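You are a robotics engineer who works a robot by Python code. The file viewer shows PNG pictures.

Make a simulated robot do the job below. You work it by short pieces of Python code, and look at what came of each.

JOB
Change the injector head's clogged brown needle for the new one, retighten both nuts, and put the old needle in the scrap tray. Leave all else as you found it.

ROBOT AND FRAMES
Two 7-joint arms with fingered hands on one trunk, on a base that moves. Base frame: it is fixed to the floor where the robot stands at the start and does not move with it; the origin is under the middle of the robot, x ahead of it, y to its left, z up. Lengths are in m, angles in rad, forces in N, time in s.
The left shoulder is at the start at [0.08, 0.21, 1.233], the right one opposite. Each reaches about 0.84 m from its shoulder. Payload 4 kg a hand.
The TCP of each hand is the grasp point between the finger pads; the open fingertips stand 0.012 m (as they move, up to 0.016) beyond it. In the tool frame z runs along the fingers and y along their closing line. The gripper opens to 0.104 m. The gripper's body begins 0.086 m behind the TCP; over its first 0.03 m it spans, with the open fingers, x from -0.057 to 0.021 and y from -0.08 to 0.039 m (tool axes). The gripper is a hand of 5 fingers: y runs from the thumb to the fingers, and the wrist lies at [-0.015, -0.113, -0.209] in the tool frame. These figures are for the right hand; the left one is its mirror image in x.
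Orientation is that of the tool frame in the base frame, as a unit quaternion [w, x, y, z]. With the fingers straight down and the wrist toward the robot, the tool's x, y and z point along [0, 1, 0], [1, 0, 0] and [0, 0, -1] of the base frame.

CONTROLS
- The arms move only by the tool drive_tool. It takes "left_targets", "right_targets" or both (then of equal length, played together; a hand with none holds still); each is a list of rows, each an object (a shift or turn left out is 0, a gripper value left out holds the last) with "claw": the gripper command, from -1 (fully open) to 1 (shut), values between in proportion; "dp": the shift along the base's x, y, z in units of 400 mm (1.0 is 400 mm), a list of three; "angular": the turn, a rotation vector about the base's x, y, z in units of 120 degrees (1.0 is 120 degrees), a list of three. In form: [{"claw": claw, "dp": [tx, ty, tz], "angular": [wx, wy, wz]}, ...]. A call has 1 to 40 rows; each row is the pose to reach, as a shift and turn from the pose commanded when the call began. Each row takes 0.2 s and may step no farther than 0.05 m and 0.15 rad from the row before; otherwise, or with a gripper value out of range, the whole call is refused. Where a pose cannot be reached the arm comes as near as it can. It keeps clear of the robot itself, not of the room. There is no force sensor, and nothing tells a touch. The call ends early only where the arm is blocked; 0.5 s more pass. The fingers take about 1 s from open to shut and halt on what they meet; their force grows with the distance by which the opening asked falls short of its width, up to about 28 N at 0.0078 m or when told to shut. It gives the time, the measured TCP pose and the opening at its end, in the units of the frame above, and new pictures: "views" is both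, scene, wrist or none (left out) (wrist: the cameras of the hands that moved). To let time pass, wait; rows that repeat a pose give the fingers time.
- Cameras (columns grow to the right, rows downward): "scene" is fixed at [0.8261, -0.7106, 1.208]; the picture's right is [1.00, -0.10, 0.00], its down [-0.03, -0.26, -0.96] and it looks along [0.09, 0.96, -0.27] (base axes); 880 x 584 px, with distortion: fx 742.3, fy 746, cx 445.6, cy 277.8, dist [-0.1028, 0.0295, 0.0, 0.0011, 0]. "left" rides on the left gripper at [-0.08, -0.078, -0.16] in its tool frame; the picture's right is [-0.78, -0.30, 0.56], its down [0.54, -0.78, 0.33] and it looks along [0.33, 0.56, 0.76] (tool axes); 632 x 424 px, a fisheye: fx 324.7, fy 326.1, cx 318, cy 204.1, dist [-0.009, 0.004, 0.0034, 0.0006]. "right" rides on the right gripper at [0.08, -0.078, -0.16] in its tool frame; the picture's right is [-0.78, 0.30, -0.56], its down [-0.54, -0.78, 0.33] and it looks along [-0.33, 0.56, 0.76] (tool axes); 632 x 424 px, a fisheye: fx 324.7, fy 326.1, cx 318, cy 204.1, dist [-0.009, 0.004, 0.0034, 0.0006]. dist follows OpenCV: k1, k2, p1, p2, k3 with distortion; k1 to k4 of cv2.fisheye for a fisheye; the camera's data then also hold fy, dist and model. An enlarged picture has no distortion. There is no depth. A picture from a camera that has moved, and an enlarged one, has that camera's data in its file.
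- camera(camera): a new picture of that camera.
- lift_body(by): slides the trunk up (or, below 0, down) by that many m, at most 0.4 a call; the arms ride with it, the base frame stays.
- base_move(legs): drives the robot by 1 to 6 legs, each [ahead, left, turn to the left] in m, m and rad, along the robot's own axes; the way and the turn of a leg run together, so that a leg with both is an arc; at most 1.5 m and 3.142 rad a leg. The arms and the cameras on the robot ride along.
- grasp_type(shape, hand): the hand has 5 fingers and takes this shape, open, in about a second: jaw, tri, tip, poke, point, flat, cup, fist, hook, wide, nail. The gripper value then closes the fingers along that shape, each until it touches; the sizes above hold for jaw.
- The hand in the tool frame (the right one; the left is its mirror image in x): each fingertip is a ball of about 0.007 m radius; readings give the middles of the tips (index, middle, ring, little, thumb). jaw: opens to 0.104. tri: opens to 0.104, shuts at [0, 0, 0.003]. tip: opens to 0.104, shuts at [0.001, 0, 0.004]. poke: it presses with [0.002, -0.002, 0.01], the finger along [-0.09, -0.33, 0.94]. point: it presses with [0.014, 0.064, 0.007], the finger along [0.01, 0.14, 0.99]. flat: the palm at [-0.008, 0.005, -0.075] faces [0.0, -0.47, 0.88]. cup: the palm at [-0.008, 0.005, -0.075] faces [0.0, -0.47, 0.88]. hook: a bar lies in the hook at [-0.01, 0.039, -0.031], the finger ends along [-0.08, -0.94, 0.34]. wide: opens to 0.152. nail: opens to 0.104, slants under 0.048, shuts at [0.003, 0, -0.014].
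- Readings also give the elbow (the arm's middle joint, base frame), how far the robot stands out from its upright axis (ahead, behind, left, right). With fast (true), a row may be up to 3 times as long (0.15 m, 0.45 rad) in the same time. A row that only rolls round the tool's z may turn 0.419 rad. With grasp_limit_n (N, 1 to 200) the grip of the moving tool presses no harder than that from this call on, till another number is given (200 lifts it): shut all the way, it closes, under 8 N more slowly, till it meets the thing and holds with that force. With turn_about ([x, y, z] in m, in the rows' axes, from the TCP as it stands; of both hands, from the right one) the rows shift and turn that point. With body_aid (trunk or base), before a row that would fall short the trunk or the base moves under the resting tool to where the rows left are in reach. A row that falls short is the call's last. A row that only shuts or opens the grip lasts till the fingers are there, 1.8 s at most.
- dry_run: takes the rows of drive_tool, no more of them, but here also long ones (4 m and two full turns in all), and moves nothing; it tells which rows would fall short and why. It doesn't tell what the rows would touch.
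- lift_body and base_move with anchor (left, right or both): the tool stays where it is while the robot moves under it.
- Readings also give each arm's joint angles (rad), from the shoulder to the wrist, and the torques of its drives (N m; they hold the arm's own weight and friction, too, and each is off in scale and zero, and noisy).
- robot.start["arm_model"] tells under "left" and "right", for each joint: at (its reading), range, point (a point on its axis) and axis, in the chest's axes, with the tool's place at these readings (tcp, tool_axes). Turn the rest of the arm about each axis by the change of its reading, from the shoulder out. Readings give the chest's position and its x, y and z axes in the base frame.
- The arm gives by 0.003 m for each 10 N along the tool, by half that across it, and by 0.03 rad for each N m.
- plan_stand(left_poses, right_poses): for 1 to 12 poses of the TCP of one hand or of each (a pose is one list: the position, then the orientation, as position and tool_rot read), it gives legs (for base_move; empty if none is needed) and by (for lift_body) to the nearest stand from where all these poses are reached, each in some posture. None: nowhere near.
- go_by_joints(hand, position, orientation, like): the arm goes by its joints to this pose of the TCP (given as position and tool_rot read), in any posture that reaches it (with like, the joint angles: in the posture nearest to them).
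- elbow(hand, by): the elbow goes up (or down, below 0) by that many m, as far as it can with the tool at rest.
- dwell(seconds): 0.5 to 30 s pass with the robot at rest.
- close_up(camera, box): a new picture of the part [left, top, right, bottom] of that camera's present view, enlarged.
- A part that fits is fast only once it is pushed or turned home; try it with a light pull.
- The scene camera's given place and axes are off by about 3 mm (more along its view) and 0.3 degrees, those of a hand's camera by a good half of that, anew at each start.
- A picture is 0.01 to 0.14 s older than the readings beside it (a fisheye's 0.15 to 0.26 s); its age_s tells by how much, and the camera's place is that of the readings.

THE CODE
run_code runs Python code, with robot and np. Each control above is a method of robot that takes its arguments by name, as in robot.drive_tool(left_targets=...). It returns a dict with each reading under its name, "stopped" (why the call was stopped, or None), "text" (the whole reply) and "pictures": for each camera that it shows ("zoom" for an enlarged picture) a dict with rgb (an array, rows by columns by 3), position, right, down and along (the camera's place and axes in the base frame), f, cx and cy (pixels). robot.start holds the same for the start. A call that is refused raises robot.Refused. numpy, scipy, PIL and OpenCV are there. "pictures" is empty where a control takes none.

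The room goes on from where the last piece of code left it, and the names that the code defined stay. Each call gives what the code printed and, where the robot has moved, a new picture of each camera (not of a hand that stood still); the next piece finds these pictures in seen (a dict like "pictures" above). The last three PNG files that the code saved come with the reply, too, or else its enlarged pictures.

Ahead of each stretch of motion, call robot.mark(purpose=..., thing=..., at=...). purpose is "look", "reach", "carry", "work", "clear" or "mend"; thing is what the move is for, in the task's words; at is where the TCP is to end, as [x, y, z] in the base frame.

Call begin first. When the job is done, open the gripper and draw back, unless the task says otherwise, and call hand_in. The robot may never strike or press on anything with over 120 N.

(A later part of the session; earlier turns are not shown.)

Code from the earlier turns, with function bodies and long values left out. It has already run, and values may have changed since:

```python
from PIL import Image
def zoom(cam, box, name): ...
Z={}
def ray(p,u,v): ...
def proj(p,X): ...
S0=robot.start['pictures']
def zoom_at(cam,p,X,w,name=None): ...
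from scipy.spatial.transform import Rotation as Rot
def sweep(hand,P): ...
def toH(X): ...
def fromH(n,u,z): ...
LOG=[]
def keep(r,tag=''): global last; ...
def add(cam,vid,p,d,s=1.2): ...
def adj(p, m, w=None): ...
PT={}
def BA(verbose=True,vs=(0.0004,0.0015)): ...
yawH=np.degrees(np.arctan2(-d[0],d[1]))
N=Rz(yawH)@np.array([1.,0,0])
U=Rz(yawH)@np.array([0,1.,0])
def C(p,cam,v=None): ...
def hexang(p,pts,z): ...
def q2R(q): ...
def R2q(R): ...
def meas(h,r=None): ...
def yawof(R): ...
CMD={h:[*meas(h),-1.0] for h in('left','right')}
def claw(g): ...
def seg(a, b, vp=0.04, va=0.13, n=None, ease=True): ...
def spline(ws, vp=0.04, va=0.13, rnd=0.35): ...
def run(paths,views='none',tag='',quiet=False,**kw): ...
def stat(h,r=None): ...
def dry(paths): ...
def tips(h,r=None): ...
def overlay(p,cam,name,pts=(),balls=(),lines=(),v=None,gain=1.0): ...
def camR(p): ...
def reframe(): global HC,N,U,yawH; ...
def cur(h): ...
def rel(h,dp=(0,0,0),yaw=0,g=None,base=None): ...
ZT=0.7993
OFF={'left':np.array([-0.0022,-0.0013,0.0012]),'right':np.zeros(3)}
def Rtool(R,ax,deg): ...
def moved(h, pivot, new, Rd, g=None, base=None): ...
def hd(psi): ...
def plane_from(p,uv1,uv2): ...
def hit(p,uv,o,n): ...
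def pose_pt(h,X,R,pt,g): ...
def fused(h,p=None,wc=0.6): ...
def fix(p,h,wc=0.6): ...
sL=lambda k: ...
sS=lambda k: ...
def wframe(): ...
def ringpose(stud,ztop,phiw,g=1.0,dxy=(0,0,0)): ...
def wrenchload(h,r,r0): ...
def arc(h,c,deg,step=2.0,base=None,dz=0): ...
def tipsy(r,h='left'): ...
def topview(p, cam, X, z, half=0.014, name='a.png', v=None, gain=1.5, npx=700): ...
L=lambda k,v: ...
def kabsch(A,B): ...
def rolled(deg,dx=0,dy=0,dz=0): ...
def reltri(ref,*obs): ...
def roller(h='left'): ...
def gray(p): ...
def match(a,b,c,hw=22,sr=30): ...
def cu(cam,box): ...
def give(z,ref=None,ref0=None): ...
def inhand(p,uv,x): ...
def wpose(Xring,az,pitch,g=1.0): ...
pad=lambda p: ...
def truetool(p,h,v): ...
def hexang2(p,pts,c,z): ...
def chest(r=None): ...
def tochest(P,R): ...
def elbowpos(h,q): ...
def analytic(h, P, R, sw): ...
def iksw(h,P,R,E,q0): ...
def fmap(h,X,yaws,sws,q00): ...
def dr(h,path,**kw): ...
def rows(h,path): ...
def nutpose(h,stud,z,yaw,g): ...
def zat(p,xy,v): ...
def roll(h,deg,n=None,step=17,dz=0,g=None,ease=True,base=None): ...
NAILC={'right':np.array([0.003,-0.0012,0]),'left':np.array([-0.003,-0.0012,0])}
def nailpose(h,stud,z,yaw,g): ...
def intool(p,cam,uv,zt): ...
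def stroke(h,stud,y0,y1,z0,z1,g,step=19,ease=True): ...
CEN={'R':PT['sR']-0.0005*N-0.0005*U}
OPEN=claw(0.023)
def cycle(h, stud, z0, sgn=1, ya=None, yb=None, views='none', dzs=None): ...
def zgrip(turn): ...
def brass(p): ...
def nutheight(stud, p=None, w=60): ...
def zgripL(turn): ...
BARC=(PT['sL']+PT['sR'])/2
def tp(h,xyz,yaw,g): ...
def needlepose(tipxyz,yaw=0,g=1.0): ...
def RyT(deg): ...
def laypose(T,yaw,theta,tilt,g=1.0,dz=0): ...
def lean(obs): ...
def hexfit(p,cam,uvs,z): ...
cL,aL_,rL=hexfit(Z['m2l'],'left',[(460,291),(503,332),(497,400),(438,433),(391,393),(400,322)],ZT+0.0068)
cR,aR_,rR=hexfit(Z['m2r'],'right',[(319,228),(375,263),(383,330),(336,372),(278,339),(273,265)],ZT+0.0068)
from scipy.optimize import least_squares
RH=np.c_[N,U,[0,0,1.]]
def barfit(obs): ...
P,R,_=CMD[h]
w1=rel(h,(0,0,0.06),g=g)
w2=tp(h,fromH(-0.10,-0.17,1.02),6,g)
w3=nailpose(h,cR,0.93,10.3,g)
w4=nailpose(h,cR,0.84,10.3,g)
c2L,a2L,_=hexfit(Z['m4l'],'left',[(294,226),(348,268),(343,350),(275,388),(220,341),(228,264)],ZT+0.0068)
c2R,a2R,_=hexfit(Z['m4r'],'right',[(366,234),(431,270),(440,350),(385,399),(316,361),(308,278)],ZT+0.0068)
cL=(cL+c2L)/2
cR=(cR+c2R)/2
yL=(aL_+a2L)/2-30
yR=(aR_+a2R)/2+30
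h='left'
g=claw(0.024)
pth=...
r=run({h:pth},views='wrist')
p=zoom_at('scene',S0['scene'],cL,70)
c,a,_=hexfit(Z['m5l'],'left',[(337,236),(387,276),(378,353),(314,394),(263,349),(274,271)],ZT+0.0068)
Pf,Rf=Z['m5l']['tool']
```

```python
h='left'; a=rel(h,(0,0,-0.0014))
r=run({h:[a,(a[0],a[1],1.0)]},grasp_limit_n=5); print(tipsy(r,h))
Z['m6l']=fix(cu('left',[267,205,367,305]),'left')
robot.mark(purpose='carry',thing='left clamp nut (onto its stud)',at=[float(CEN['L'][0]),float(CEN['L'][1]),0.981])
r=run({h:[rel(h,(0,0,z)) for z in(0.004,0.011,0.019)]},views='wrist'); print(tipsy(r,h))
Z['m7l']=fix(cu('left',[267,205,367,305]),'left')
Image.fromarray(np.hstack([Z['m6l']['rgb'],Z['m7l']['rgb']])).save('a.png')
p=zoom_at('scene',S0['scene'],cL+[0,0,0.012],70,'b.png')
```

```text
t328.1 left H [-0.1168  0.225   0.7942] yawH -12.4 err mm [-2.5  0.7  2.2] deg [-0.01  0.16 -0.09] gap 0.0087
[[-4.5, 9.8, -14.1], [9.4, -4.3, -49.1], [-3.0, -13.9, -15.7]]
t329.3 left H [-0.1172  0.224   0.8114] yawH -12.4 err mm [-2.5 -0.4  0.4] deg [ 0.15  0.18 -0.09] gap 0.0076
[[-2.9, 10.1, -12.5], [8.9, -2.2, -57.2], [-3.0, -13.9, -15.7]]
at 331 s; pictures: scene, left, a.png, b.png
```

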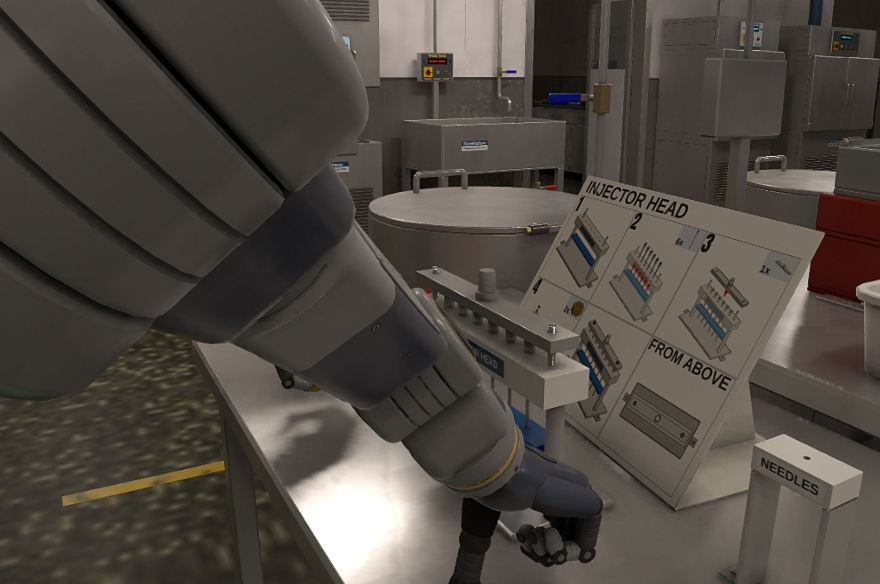

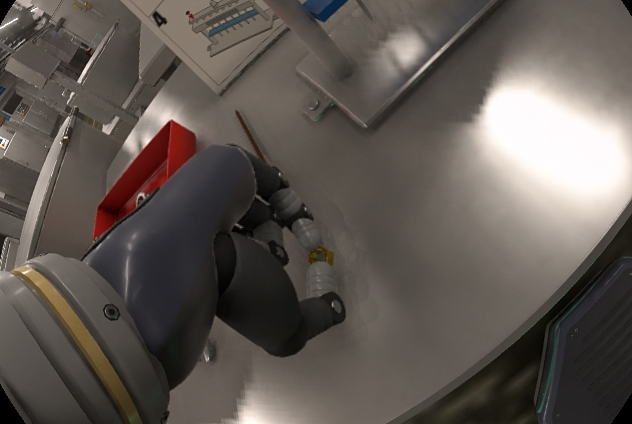

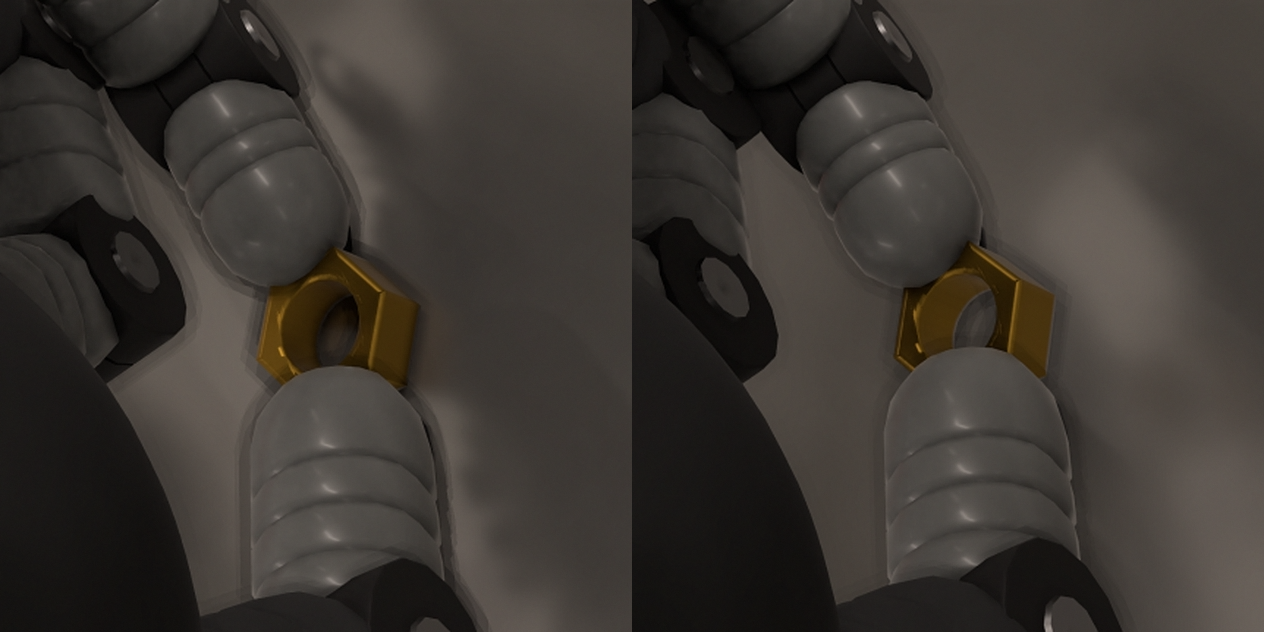

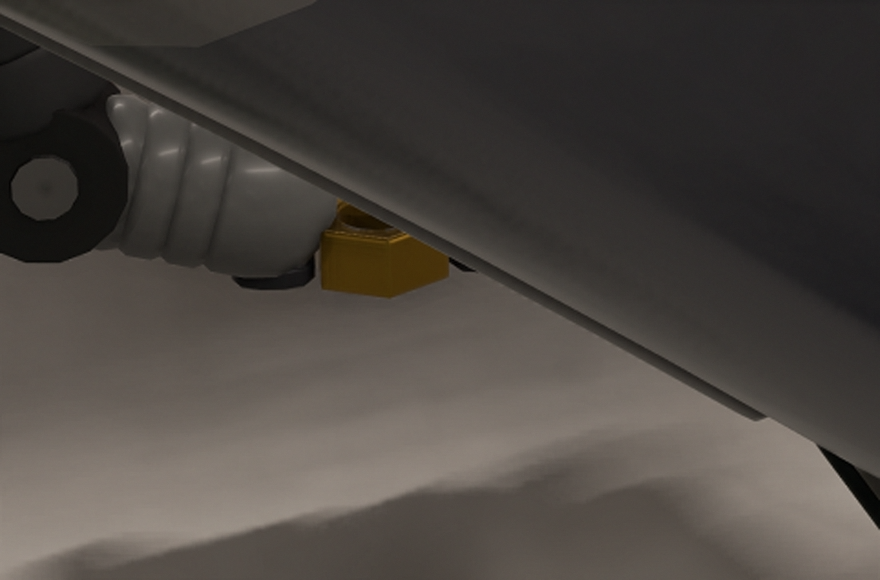

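```python
h='left'
w1=nailpose(h,fromH(-0.11,0.215,1),0.95,25,1.0); w2=nailpose(h,fromH(-0.04,0.16,1),1.008,80,1.0); w3=nailpose(h,CEN['L'],1.0,108,1.0); w4=nailpose(h,CEN['L'],0.987,110,1.0)
pth=spline([cur(h),w1,w2,w3,w4],vp=0.038,va=0.135,rnd=0.35)
print(len(pth),dr(h,pth)); print(np.round([np.r_[toH(p[0]+OFF[h]),yawof(p[1])-yawH] for p in pth],3))
st=stroke(h,CEN['L'],110,-130,0.981,0.980,1.0,step=20)
print(robot.dry_run(left_targets=rows(h,pth+st))['text'])
print(last['left_joint angles'])
```

```text
18 every row is in reach
[[ -0.117   0.223   0.821 -10.054]
 [ -0.116   0.222   0.846  -3.088]
 [ -0.114   0.221   0.873   4.223]
 [ -0.113   0.22    0.902  11.918]
 [ -0.111   0.219   0.929  19.228]
 [ -0.107   0.216   0.95   26.923]
 [ -0.099   0.209   0.96   34.231]
 [ -0.089   0.201   0.968  41.923]
 [ -0.08    0.193   0.976  49.231]
 [ -0.072   0.186   0.983  56.538]
 [ -0.062   0.178   0.991  64.231]
 [ -0.053   0.17    0.999  71.538]
 [ -0.044   0.162   1.006  79.228]
 [ -0.034   0.151   1.006  86.521]
 [ -0.023   0.138   1.004  94.192]
 [ -0.012   0.126   1.002 101.479]
 [ -0.004   0.117   0.994 108.093]
 [ -0.003   0.115   0.987 110.   ]]
every row is in reach
left fingertips at the last pose, as now bent (base frame): [[0.897, 0.111, 0.993], [0.912, 0.12, 1.037], [0.928, 0.117, 1.044], [0.94, 0.115, 1.05], [0.905, 0.134, 0.995]]
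[1.649, 0.654, -2.203, 1.583, 0.279, -0.6, 0.431]
at 333 s; pictures: scene
```

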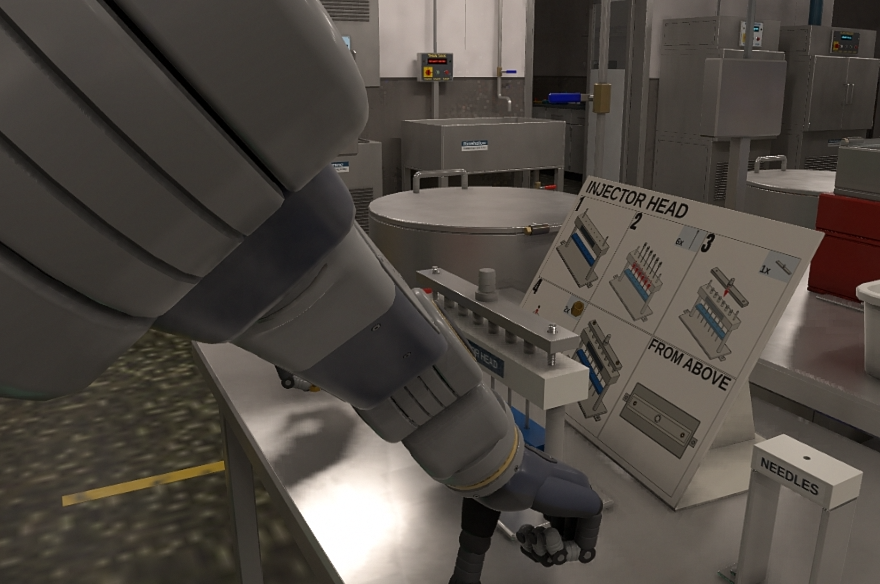

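```python
r=run({'left':pth},views='wrist'); print(tipsy(r,'left'),toH(r['left_elbow']),r['left_joint angles'])
Z['m8l']=fix(zoom('left',[267,205,367,305],'a.png'),'left')
Z['m8s']=zoom_at('scene',S0['scene'],PT['sL'],70,'b.png')
p=zoom_at('scene',S0['scene'],fromH(0,0,0.99),200,'c.png')
```

```text
t339.9 left H [-0.0022  0.116   0.9883] yawH 109.9 err mm [-1.8  0.1  2.6] deg [ 0.3  -0.13 -0.1 ] gap 0.0075
[[-4.3, 8.5, -13.8], [8.9, -2.2, -57.2], [-3.0, -13.9, -15.7]] [-0.2712  0.0649  1.1461] [-0.611, 0.923, 0.524, 0.838, -0.998, -2.002, 2.004]
at 341 s; pictures: scene, left, a.png, b.png, c.png
```

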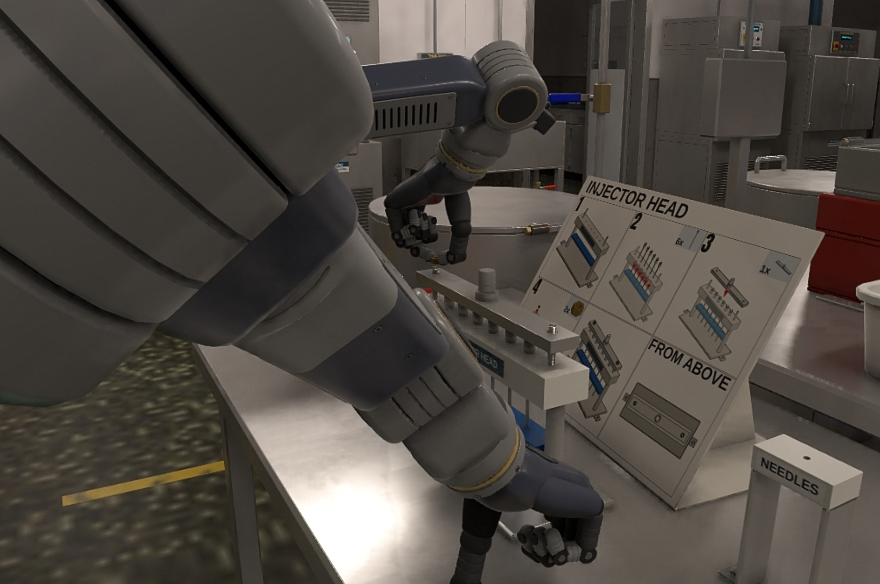

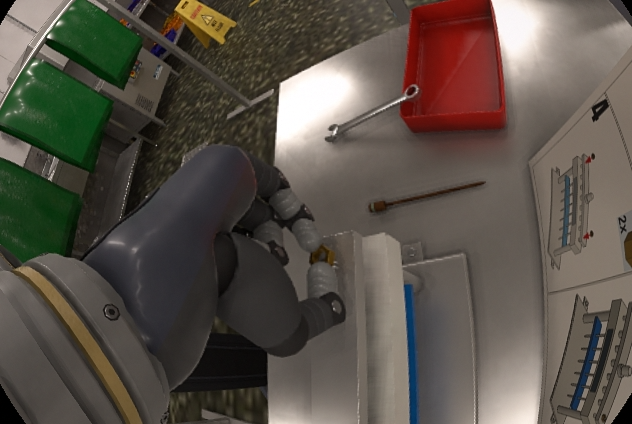

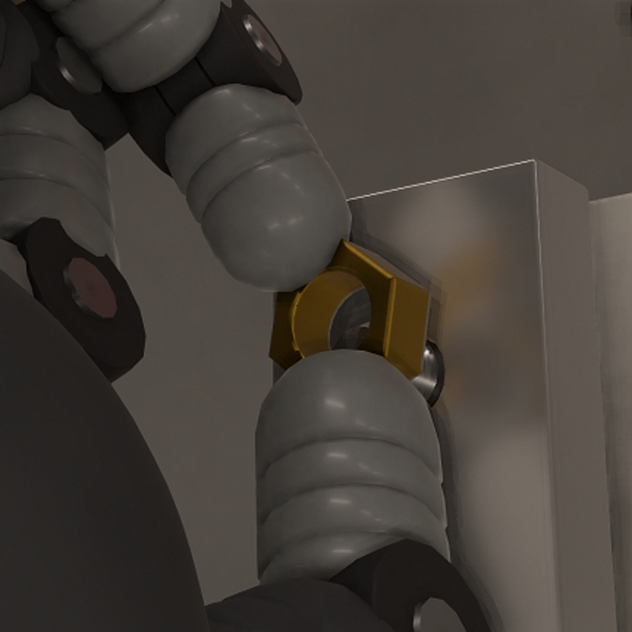

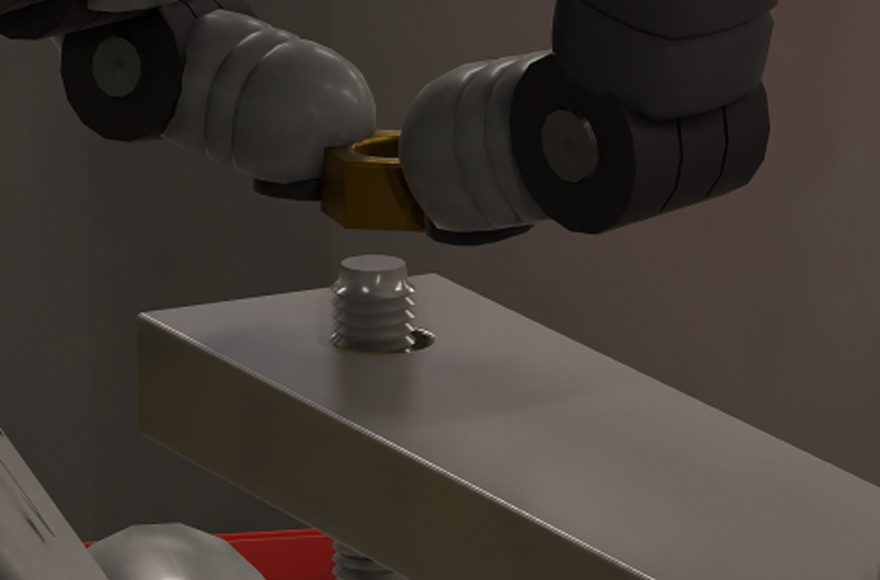

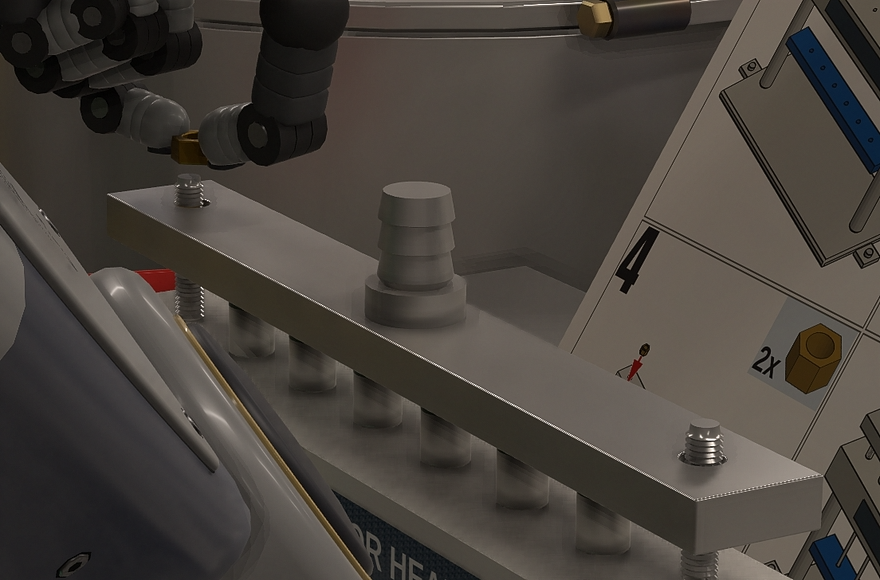

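```python
Z['m8w']=fix(zoom('left',[295,205,415,325],'a.png'),'left')
print(proj(C(Z['m8w'],'left'),np.array([PT['blkBL'],PT['sL']])))
Z['m8z']=fix(zoom('left',[300,235,345,280],'b.png'),'left')
```

```text
[[463.7665 129.7844]
 [160.9863 276.1567]]
at 344 s; pictures: a.png, b.png
```

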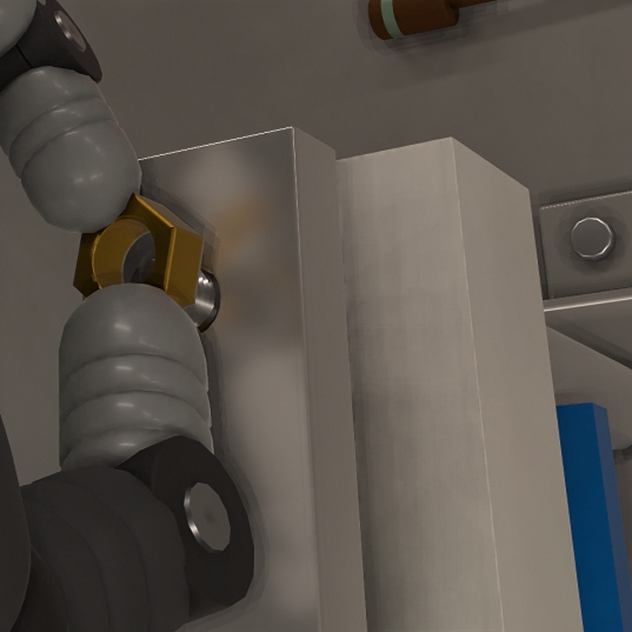

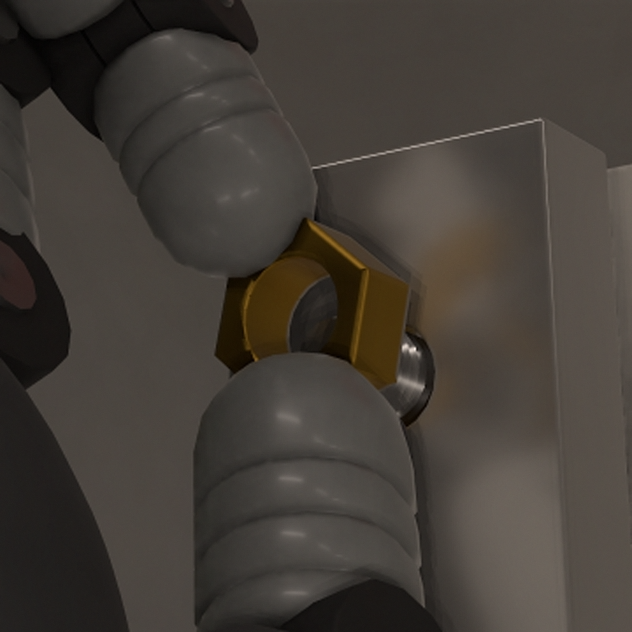

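```python
def shifted(q,X,uv):
    q=dict(q); o,d=ray(q,*uv); v=X-o; q['position']=o+(v-(v@d)*d); return q
def nutfit(obs,x0,stud,rad=0.0074,H=0.0068):
    def W(x,k,b):
        t=np.radians(60*k); L=np.array([rad*np.cos(t),rad*np.sin(t),H/2-H*b]) if k is not None and k>=0 else np.array([0,0,H/2-H*b])
        return stud+RH@(x[:3]+(Rot.from_rotvec([x[3],x[4],0])*Rot.from_rotvec([0,0,x[5]])).apply(L))
    x=np.array(x0,float)
    for it in range(3):
        ks=[]
        for q,b,uv in obs:
            if b in('ct','cb'): ks.append((-1,int(b=='cb'))); continue
            c,d=ray(q,*uv); e=[np.linalg.norm(np.cross(W(x,k,b)-c,d)) for k in range(6)]; ks.append((int(np.argmin(e)),b))
        def res(x):
            o=[]
            for (q,_,uv),(k,b) in zip(obs,ks):
                c,d=ray(q,*uv); v=W(x,k,b)-c; o+=list((v-(v@d)*d)*1000)
            return o
        s=least_squares(res,x); x=s.x
    print('rms %.2f'%np.sqrt(np.mean(s.fun**2)),'ks',ks,'\nbottom centre - stud top (n,u,z)',np.round(RH.T@(W(x,-1,1)-stud)*1000,1),'tilt about n,u',np.round(np.degrees(x[3:5]),1),'corner angle',np.round(np.degrees(x[5]),1))
    return x
qw=C(Z['m8w'],'left'); dq=shifted(qw,PT['blkBL'],(452,137))['position']-qw['position']; print(np.round(RH.T@dq*1000,1))
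qz=dict(C(Z['m8z'],'left')); qz['position']=qz['position']+dq
qs=shifted(C(Z['m8s'],'scene'),PT['sL'],(373,263))
obs=[(qz,0,(307,217)),(qz,0,(364,268)),(qz,0,(216,355)),(qz,0,(229,277)),(qz,1,(411,283)),(qz,1,(396,384)),(qs,0,(345,160)),(qs,1,(345,228)),(qs,0,(323,147)),(qs,1,(322,207)),(qs,'ct',(385,146))]
x=nutfit(obs,[0.001,0,0.008,0,0,np.radians(140)],PT['sL'])
```

```text
[ 1.7  0.8 -0.3]
rms 0.35 ks [(5, 0), (4, 0), (1, 0), (0, 0), (4, 1), (3, 1), (1, 0), (1, 1), (0, 0), (0, 1), (-1, 0)] 
bottom centre - stud top (n,u,z) [3.1 0.6 3.8] tilt about n,u [-0.9  1. ] corner angle 139.8
at 344 s; pictures: none, as the robot has not moved
```

```python
x=nutfit(obs[:-1],[0.001,0,0.008,0,0,np.radians(140)],PT['sL'])
h='left'
a=rel(h,-0.0031*N-0.0005*U+[0,0,-0.0026])
r=run({h:[rel(h,-0.002*N+[0,0,-0.001]),a]},views='wrist'); print(tipsy(r,h))
Z['m9w']=fix(zoom('left',[295,205,415,325],'a.png'),'left')
Z['m9z']=fix(zoom('left',[300,235,345,280],'b.png'),'left')
Z['m9s']=zoom_at('scene',S0['scene'],PT['sL'],70,'c.png')
```

```text
rms 0.27 ks [(5, 0), (4, 0), (1, 0), (0, 0), (4, 1), (3, 1), (1, 0), (1, 1), (0, 0), (0, 1)] 
bottom centre - stud top (n,u,z) [3.2 0.6 3.8] tilt about n,u [0.3 1.6] corner angle 139.7
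t346.4 left H [-0.0057  0.1153  0.985 ] yawH 109.9 err mm [-2.1 -0.2  1.9] deg [ 0.26 -0.02 -0.1 ] gap 0.0072
[[-4.3, 8.5, -13.8], [8.9, -2.2, -57.2], [-1.7, -13.3, -14.8]]
at 348 s; pictures: scene, left, a.png, b.png, c.png
```

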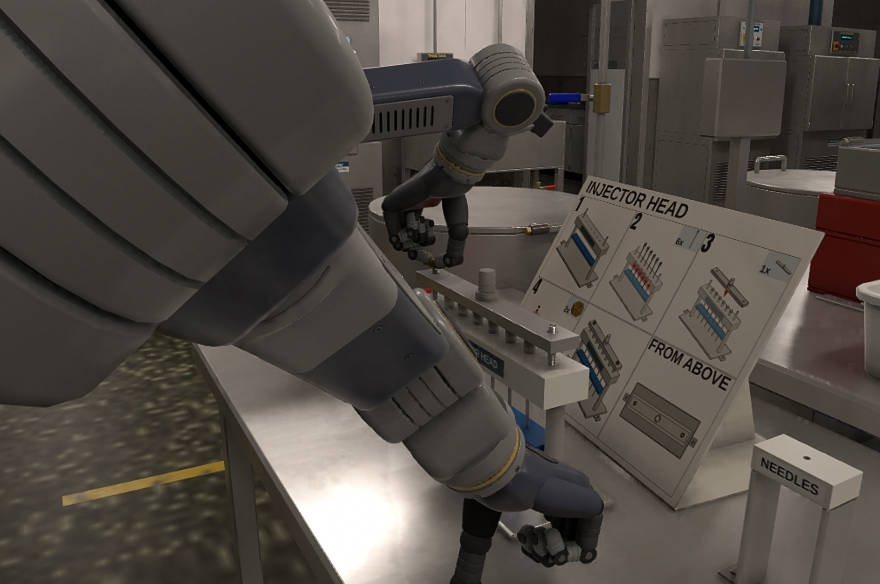

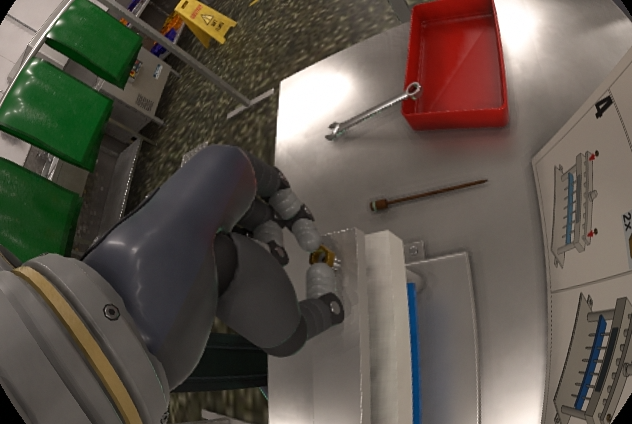

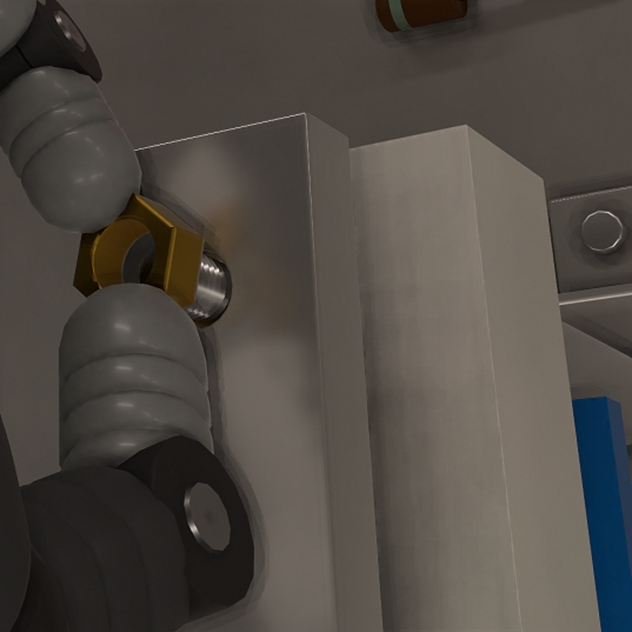

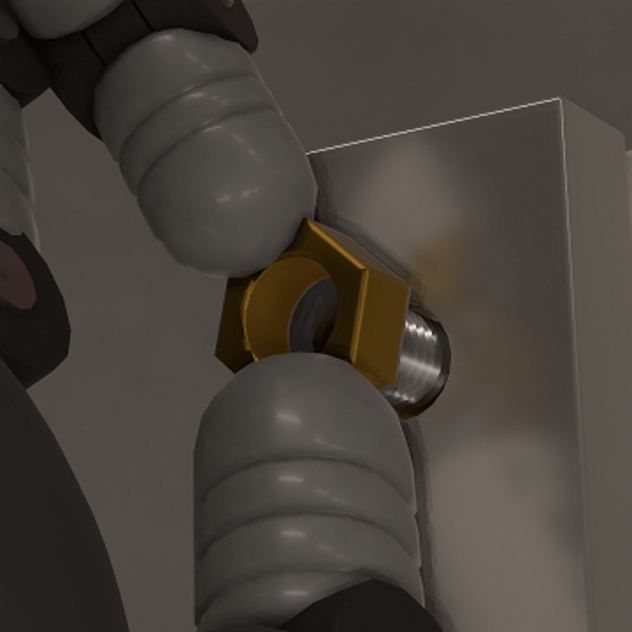

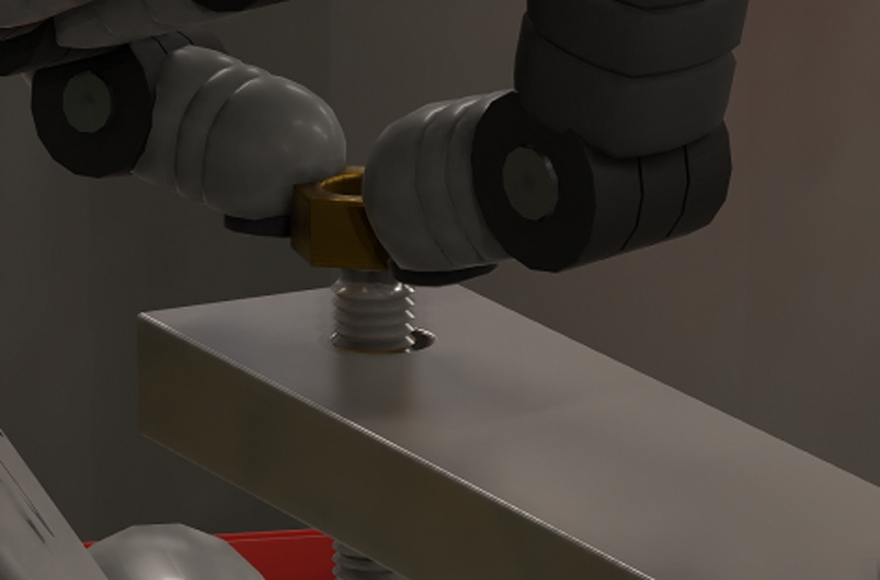

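```python
qw=C(Z['m9w'],'left'); dq=shifted(qw,PT['blkBL'],(466,124))['position']-qw['position']; print(np.round(RH.T@dq*1000,1))
qz=dict(C(Z['m9z'],'left')); qz['position']=qz['position']+dq
qs=shifted(C(Z['m8s'],'scene'),PT['sL'],(373,263))
obs=[(qz,0,(307,217)),(qz,0,(364,268)),(qz,0,(216,355)),(qz,0,(229,277)),(qz,1,(411,283)),(qz,1,(396,384)),(qs,0,(309,198)),(qs,1,(309,266)),(qs,0,(292,184)),(qs,1,(290,244))]
x=nutfit(obs,[0.0,0,0.004,0,0,np.radians(140)],PT['sL'])
```

```text
[ 1.8  0.7 -0.4]
rms 0.29 ks [(5, 0), (4, 0), (1, 0), (0, 0), (4, 1), (3, 1), (1, 0), (1, 1), (0, 0), (0, 1)] 
bottom centre - stud top (n,u,z) [-0.4  0.5  0.5] tilt about n,u [1.5 2.1] corner angle 138.7
at 348 s; pictures: none, as the robot has not moved
```

```python
h='left'
d=0.0003*N-0.0003*U
r=run({h:[rel(h,d+[0,0,-0.0015]),rel(h,d+[0,0,-0.003]),rel(h,d+[0,0,-0.0039])]}); print(tipsy(r,h),r['left_joint torques'])
Z['m10s']=zoom_at('scene',S0['scene'],PT['sL'],70,'a.png')
P,R,_=CMD[h]; ct=R.T@(CEN['L']-(P+OFF[h])); ct[2]=0; print(ct,P[2]+OFF[h][2])
keepC=NAILC['left'].copy()
NAILC['left']=ct*0.5+np.array([-0.0045,-0.0012,0])*0.5
z0=P[2]+OFF[h][2]
st=stroke(h,CEN['L'],110,-130,z0,z0-0.001,1.0,step=18)
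d0=P-nailpose(h,CEN['L'],z0,110,1)[0]; print(d0)
st=[(p[0]+d0*max(0,1-i/4),p[1],p[2]) for i,p in enumerate(st)]
NAILC['left']=keepC
print(dr(h,st))
robot.mark(purpose='work',thing='left clamp nut (screw on)',at=[float(CEN['L'][0]),float(CEN['L'][1]),0.976])
r=run({h:st},views='wrist'); print(tipsy(r,h),r['left_joint torques'],toH(r['left_elbow']),r['left_joint angles'])
Z['m11s']=zoom_at('scene',S0['scene'],PT['sL'],70,'b.png')
Z['m11l']=fix(zoom('left',[267,205,367,305],'c.png'),'left')
```

```text
t350.4 left H [-0.007   0.1148  0.9826] yawH 109.7 err mm [-3.5 -1.1  3.4] deg [ 0.34 -0.24 -0.25] gap 0.0074
[[-4.3, 8.5, -13.8], [8.9, -2.2, -57.2], [-3.5, -13.2, -14.4]] [0.59, 10.32, -0.44, 3.05, -0.47, -0.06, -0.02]
[-0.0059 -0.0014  0.    ] 0.9805
[-0.0006 -0.0004  0.    ]
every row is in reach
t354.8 left H [0.0031 0.1105 0.9818] yawH -129.8 err mm [-2.4 -1.3  3.6] deg [0.02 0.11 0.2 ] gap 0.0089
[[-4.6, 9.8, -14.5], [8.9, -2.2, -57.2], [-3.0, -12.6, -15.6]] [-0.25, 11.88, 0.31, 3.53, 0.04, 0.05, -0.13] [-0.2137  0.2008  1.1545] [-0.035, 0.976, 0.026, 0.651, 0.527, -1.995, -2.094]
at 356 s; pictures: scene, left, a.png, b.png, c.png
```

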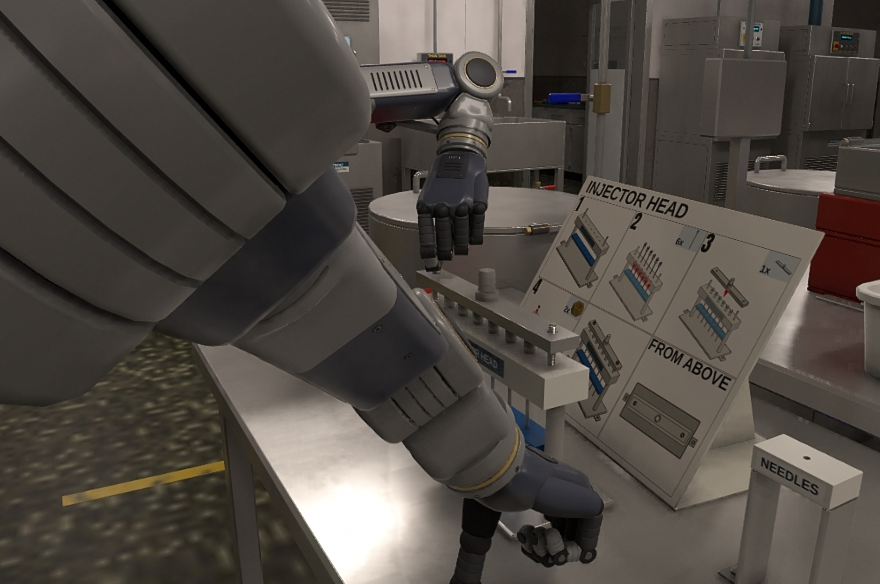

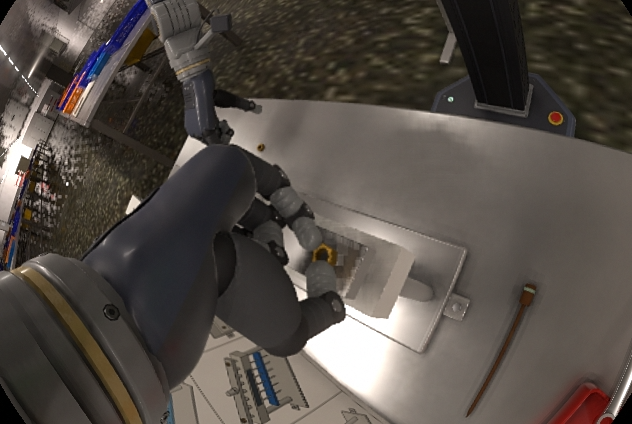

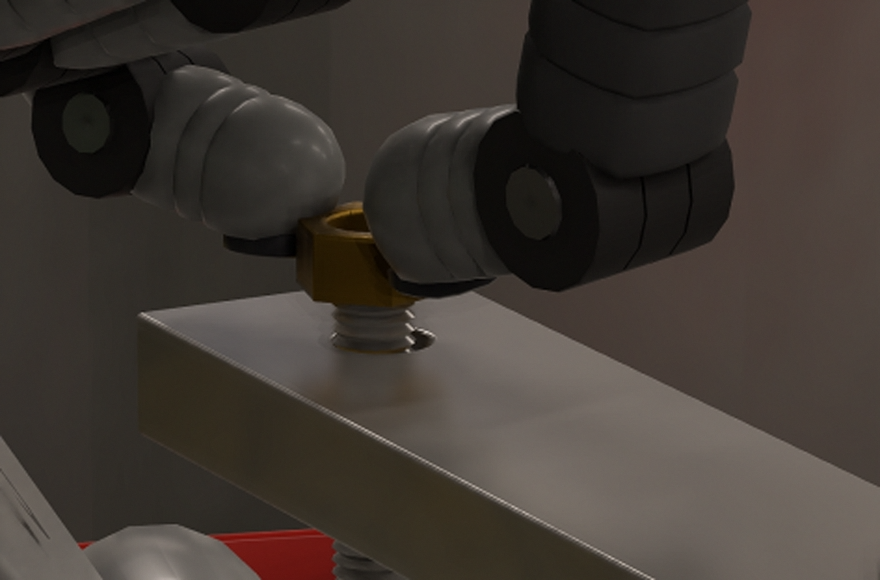

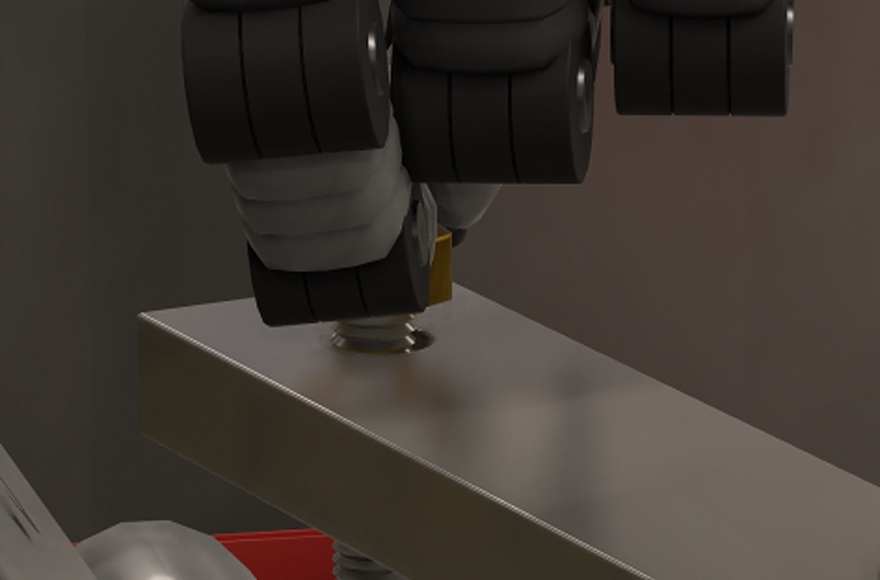

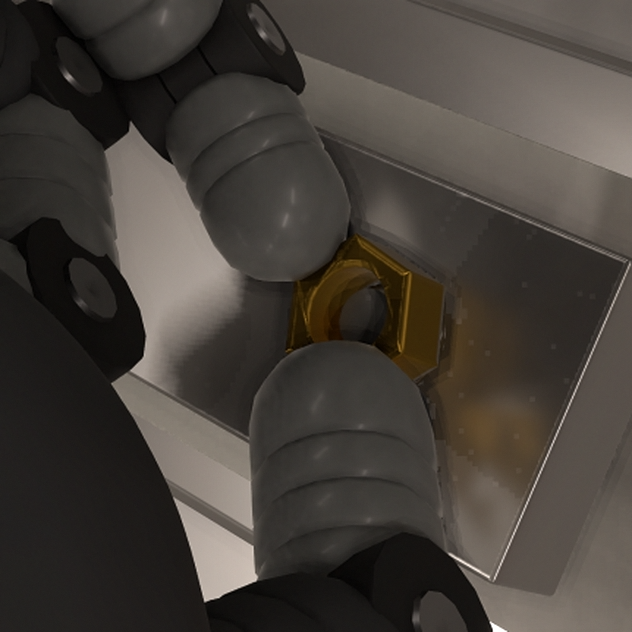

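```python
for tag,rr in LOG:
    if 190<rr.get('time',0)<232: print(rr['time'],tag,rr['left_joint angles'],toH(rr['left_elbow']),round(yawof(meas('left',rr)[1])-yawH))
def cyc_path(h,stud,z0,s):
    P,R,_=CMD[h]; yn=(yawof(R)-yawH+130+180)%360-180-130
    return [(P,R,OPEN)]+stroke(h,stud,yn,s,P[2]+OFF[h][2],z0,OPEN,step=22)
print(robot.dry_run(left_targets=rows('left',cyc_path('left',CEN['L'],0.979,110)+stroke('left',CEN['L'],110,-130,0.979,0.978,1.0,step=20)))['text'])
```

```text
191.3  [0.405, 0.881, -0.759, 1.031, 1.211, -1.634, -1.4] [-0.2501  0.3076  1.1409] -99
194.5  [0.393, 0.874, -0.763, 0.991, 1.208, -1.618, -1.442] [-0.2503  0.3057  1.1389] -100
197.9  [-0.565, 0.901, 0.407, 0.817, -0.892, -2.019, 2.059] [-0.267   0.0837  1.141 ] 110
202.0  [-0.014, 1.019, -0.11, 0.555, 0.6, -1.998, -2.206] [-0.2026  0.2055  1.165 ] -138
204.6  [0.246, 1.3, -1.63, 0.564, 2.039, -1.635, -2.11] [-0.1716  0.298   1.2639] -138
205.7  [0.248, 1.3, -1.628, 0.565, 2.037, -1.634, -2.11] [-0.1716  0.298   1.2639] -138
209.3  [0.059, 1.189, -1.471, 0.913, 0.885, -1.979, 2.621] [-0.1731  0.2395  1.2276] 102
215.3  [0.244, 1.283, -1.571, 0.559, 1.981, -1.651, -2.105] [-0.1722  0.2972  1.2563] -138
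218.7  [0.052, 1.15, -1.384, 0.915, 0.791, -2.018, 2.592] [-0.1783  0.2383  1.2175] 102
224.5  [0.25, 1.283, -1.557, 0.569, 1.967, -1.66, -2.098] [-0.1745  0.2992  1.2557] -138
227.7  [0.054, 1.161, -1.396, 0.916, 0.813, -2.018, 2.595] [-0.1767  0.2426  1.2179] 102
every row is in reach
left fingertips at the last pose, as now bent (base frame): [[0.896, 0.112, 0.992], [0.912, 0.12, 1.035], [0.928, 0.117, 1.042], [0.94, 0.115, 1.048], [0.904, 0.133, 0.994]]
at 358 s; pictures: scene
```

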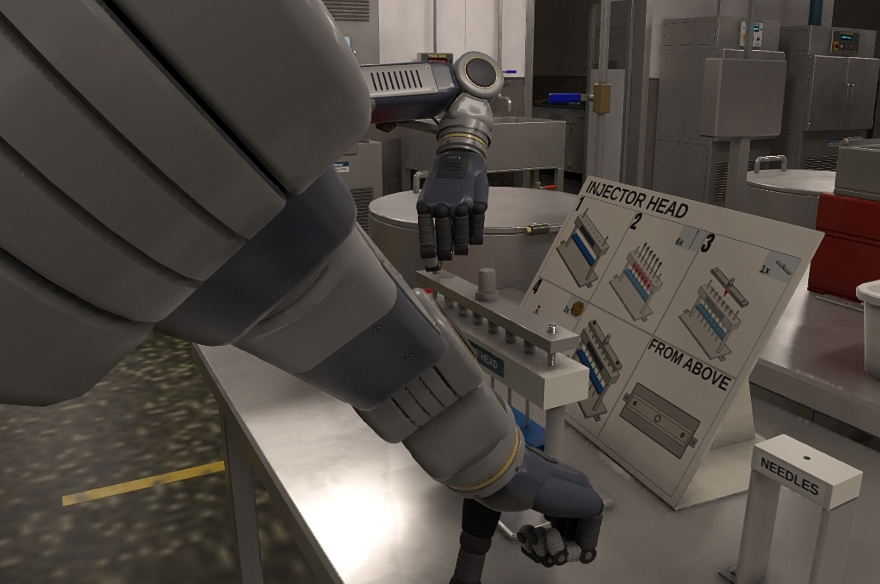

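```python
h='left'
r=run({h:cyc_path(h,CEN['L'],0.9785,110)},views='wrist'); print(tipsy(r,h),r['left_joint angles'])
Z['m12s']=zoom_at('scene',S0['scene'],PT['sL'],70,'b.png')
Z['m12l']=fix(zoom('left',[267,205,367,305],'c.png'),'left')
```

```text
Traceback (most recent call last):
  File "code159", line 2, in <module>
    r=run({h:cyc_path(h,CEN['L'],0.9785,110)},views='wrist'); print(tipsy(r,h),r['left_joint angles'])
  File "code15", line 38, in run
    r=keep(robot.drive_tool(**a,**kw),tag)
           ~~~~~~~~~~~~~~~~^^^^^^^^^^
Refused: row 2 steps farther than a row can; nothing moved
at 360 s; pictures: scene
```

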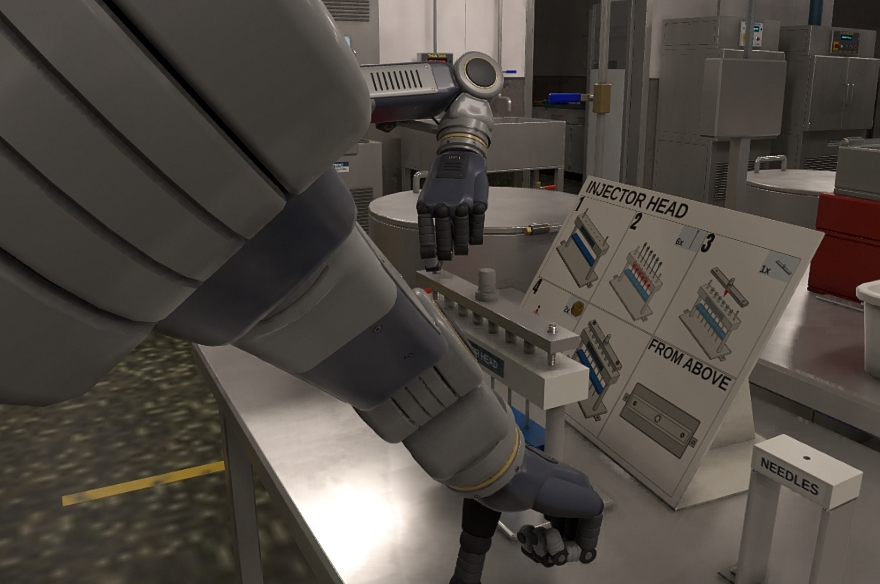

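```python
h='left'
P,R,_=CMD[h]; zn=P[2]+OFF[h][2]
pth=[(P,R,OPEN),nailpose(h,CEN['L'],zn,-123,OPEN)]+stroke(h,CEN['L'],-123,110,zn,0.9785,OPEN,step=22)
r=run({h:pth},views='wrist'); print(tipsy(r,h),r['left_joint angles'])
Z['m12s']=zoom_at('scene',S0['scene'],PT['sL'],70,'b.png')
Z['m12l']=fix(zoom('left',[267,205,367,305],'c.png'),'left')
```

```text
t365.7 left H [-0.0038  0.1158  0.9799] yawH 110.0 err mm [-3.2 -0.7  2.7] deg [0.28 0.23 0.  ] gap 0.0241
[[-3.5, 18.2, -13.8], [9.1, -4.0, -48.2], [-1.7, -20.1, -15.5]] [-0.611, 0.916, 0.527, 0.824, -0.993, -1.991, 2.019]
at 367 s; pictures: scene, left, b.png, c.png
```

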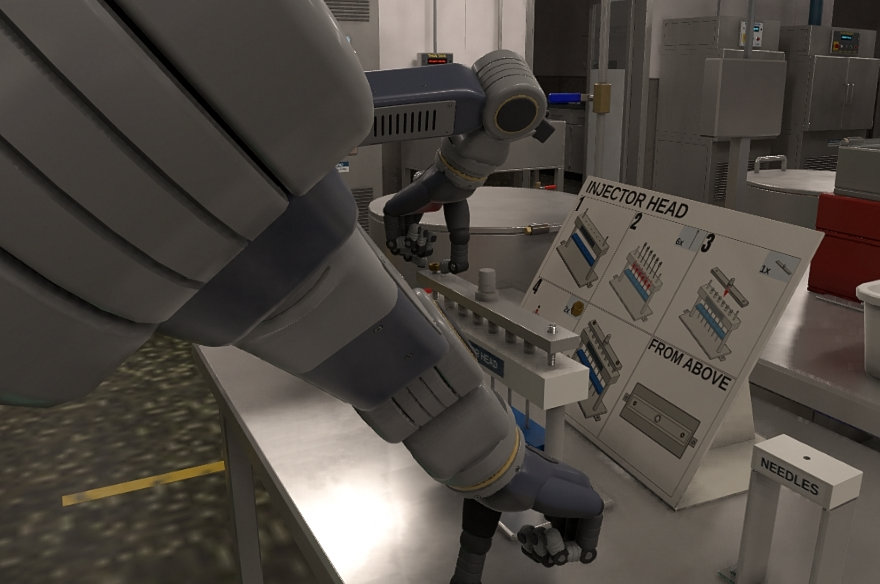

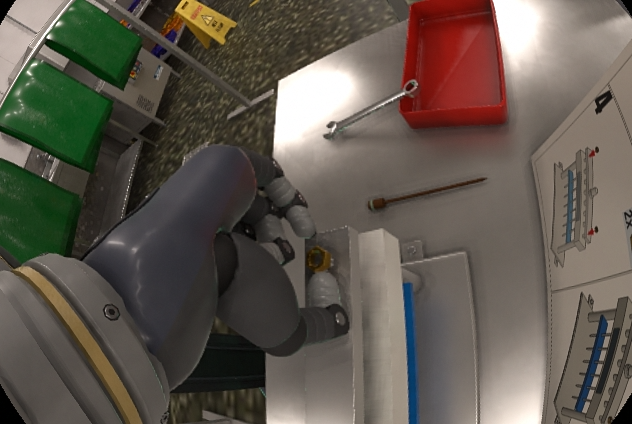

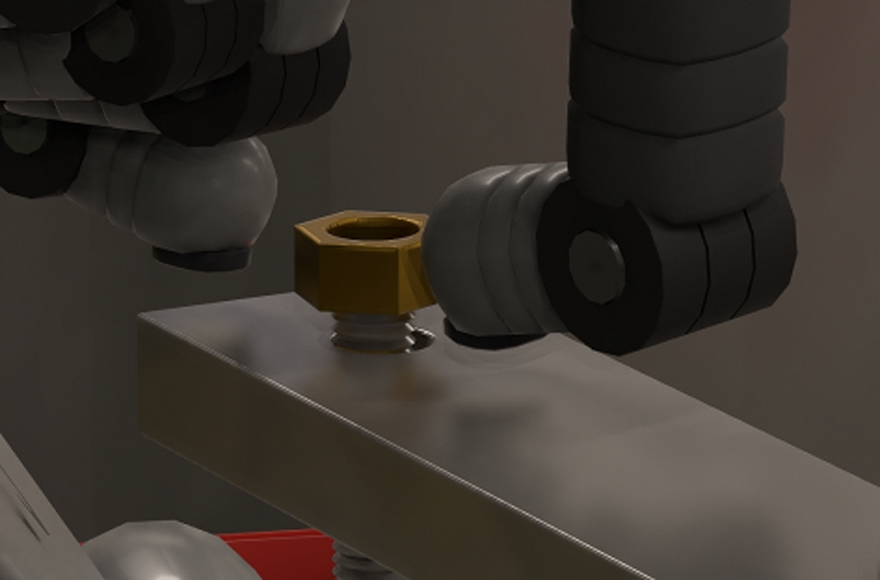

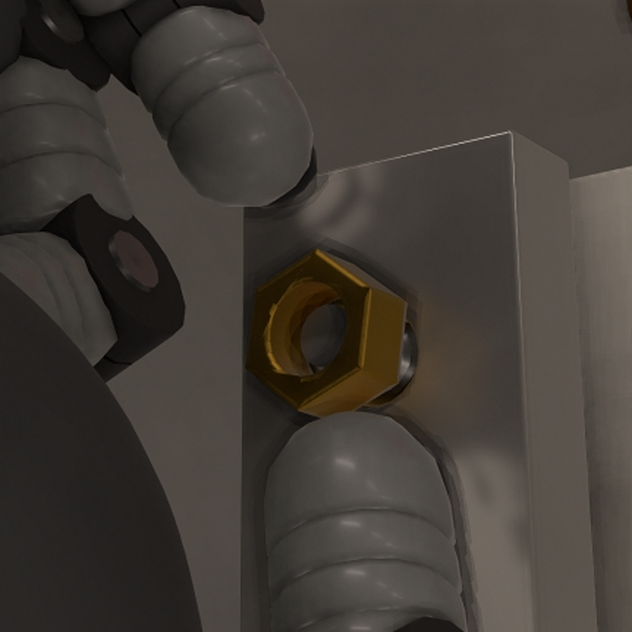

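```python
h='left'; P,R,_=CMD[h]
r=run({h:[(P,R,1.0)]},grasp_limit_n=5,quiet=True)
r=run({h:stroke(h,CEN['L'],110,-130,0.9785,0.9777,1.0,step=20)}); print(tipsy(r,h))
turnL=960
for z in(0.9779,0.9772):
    r=cycle(h,CEN['L'],z,sgn=-1,ya=-130,yb=110); turnL-=240
Z['m13s']=zoom_at('scene',S0['scene'],PT['sL'],70,'b.png')
Z['m13l']=fix(zoom('left',[267,205,367,305],'c.png'),'left')
```

```text
t373.5 left H [0.0003 0.111  0.9773] yawH -130.0 err mm [-3.1 -2.7  0.9] deg [-0.41 -0.4  -0.05] gap 0.0084
[[-4.3, 9.9, -12.8], [7.8, -2.6, -56.8], [-2.2, -14.3, -15.5]]
t 382.6 gap 0.008 0.0085 tips [-3.0, 10.9, -13.6] [-3.1, -13.0, -16.2] elbow [-0.2156  0.1994  1.1545]
t 391.0 gap 0.0088 0.0089 tips [-3.7, 10.8, -13.4] [-2.8, -12.6, -15.3] elbow [-0.2158  0.1972  1.1533]
at 392 s; pictures: scene, left, b.png, c.png
```

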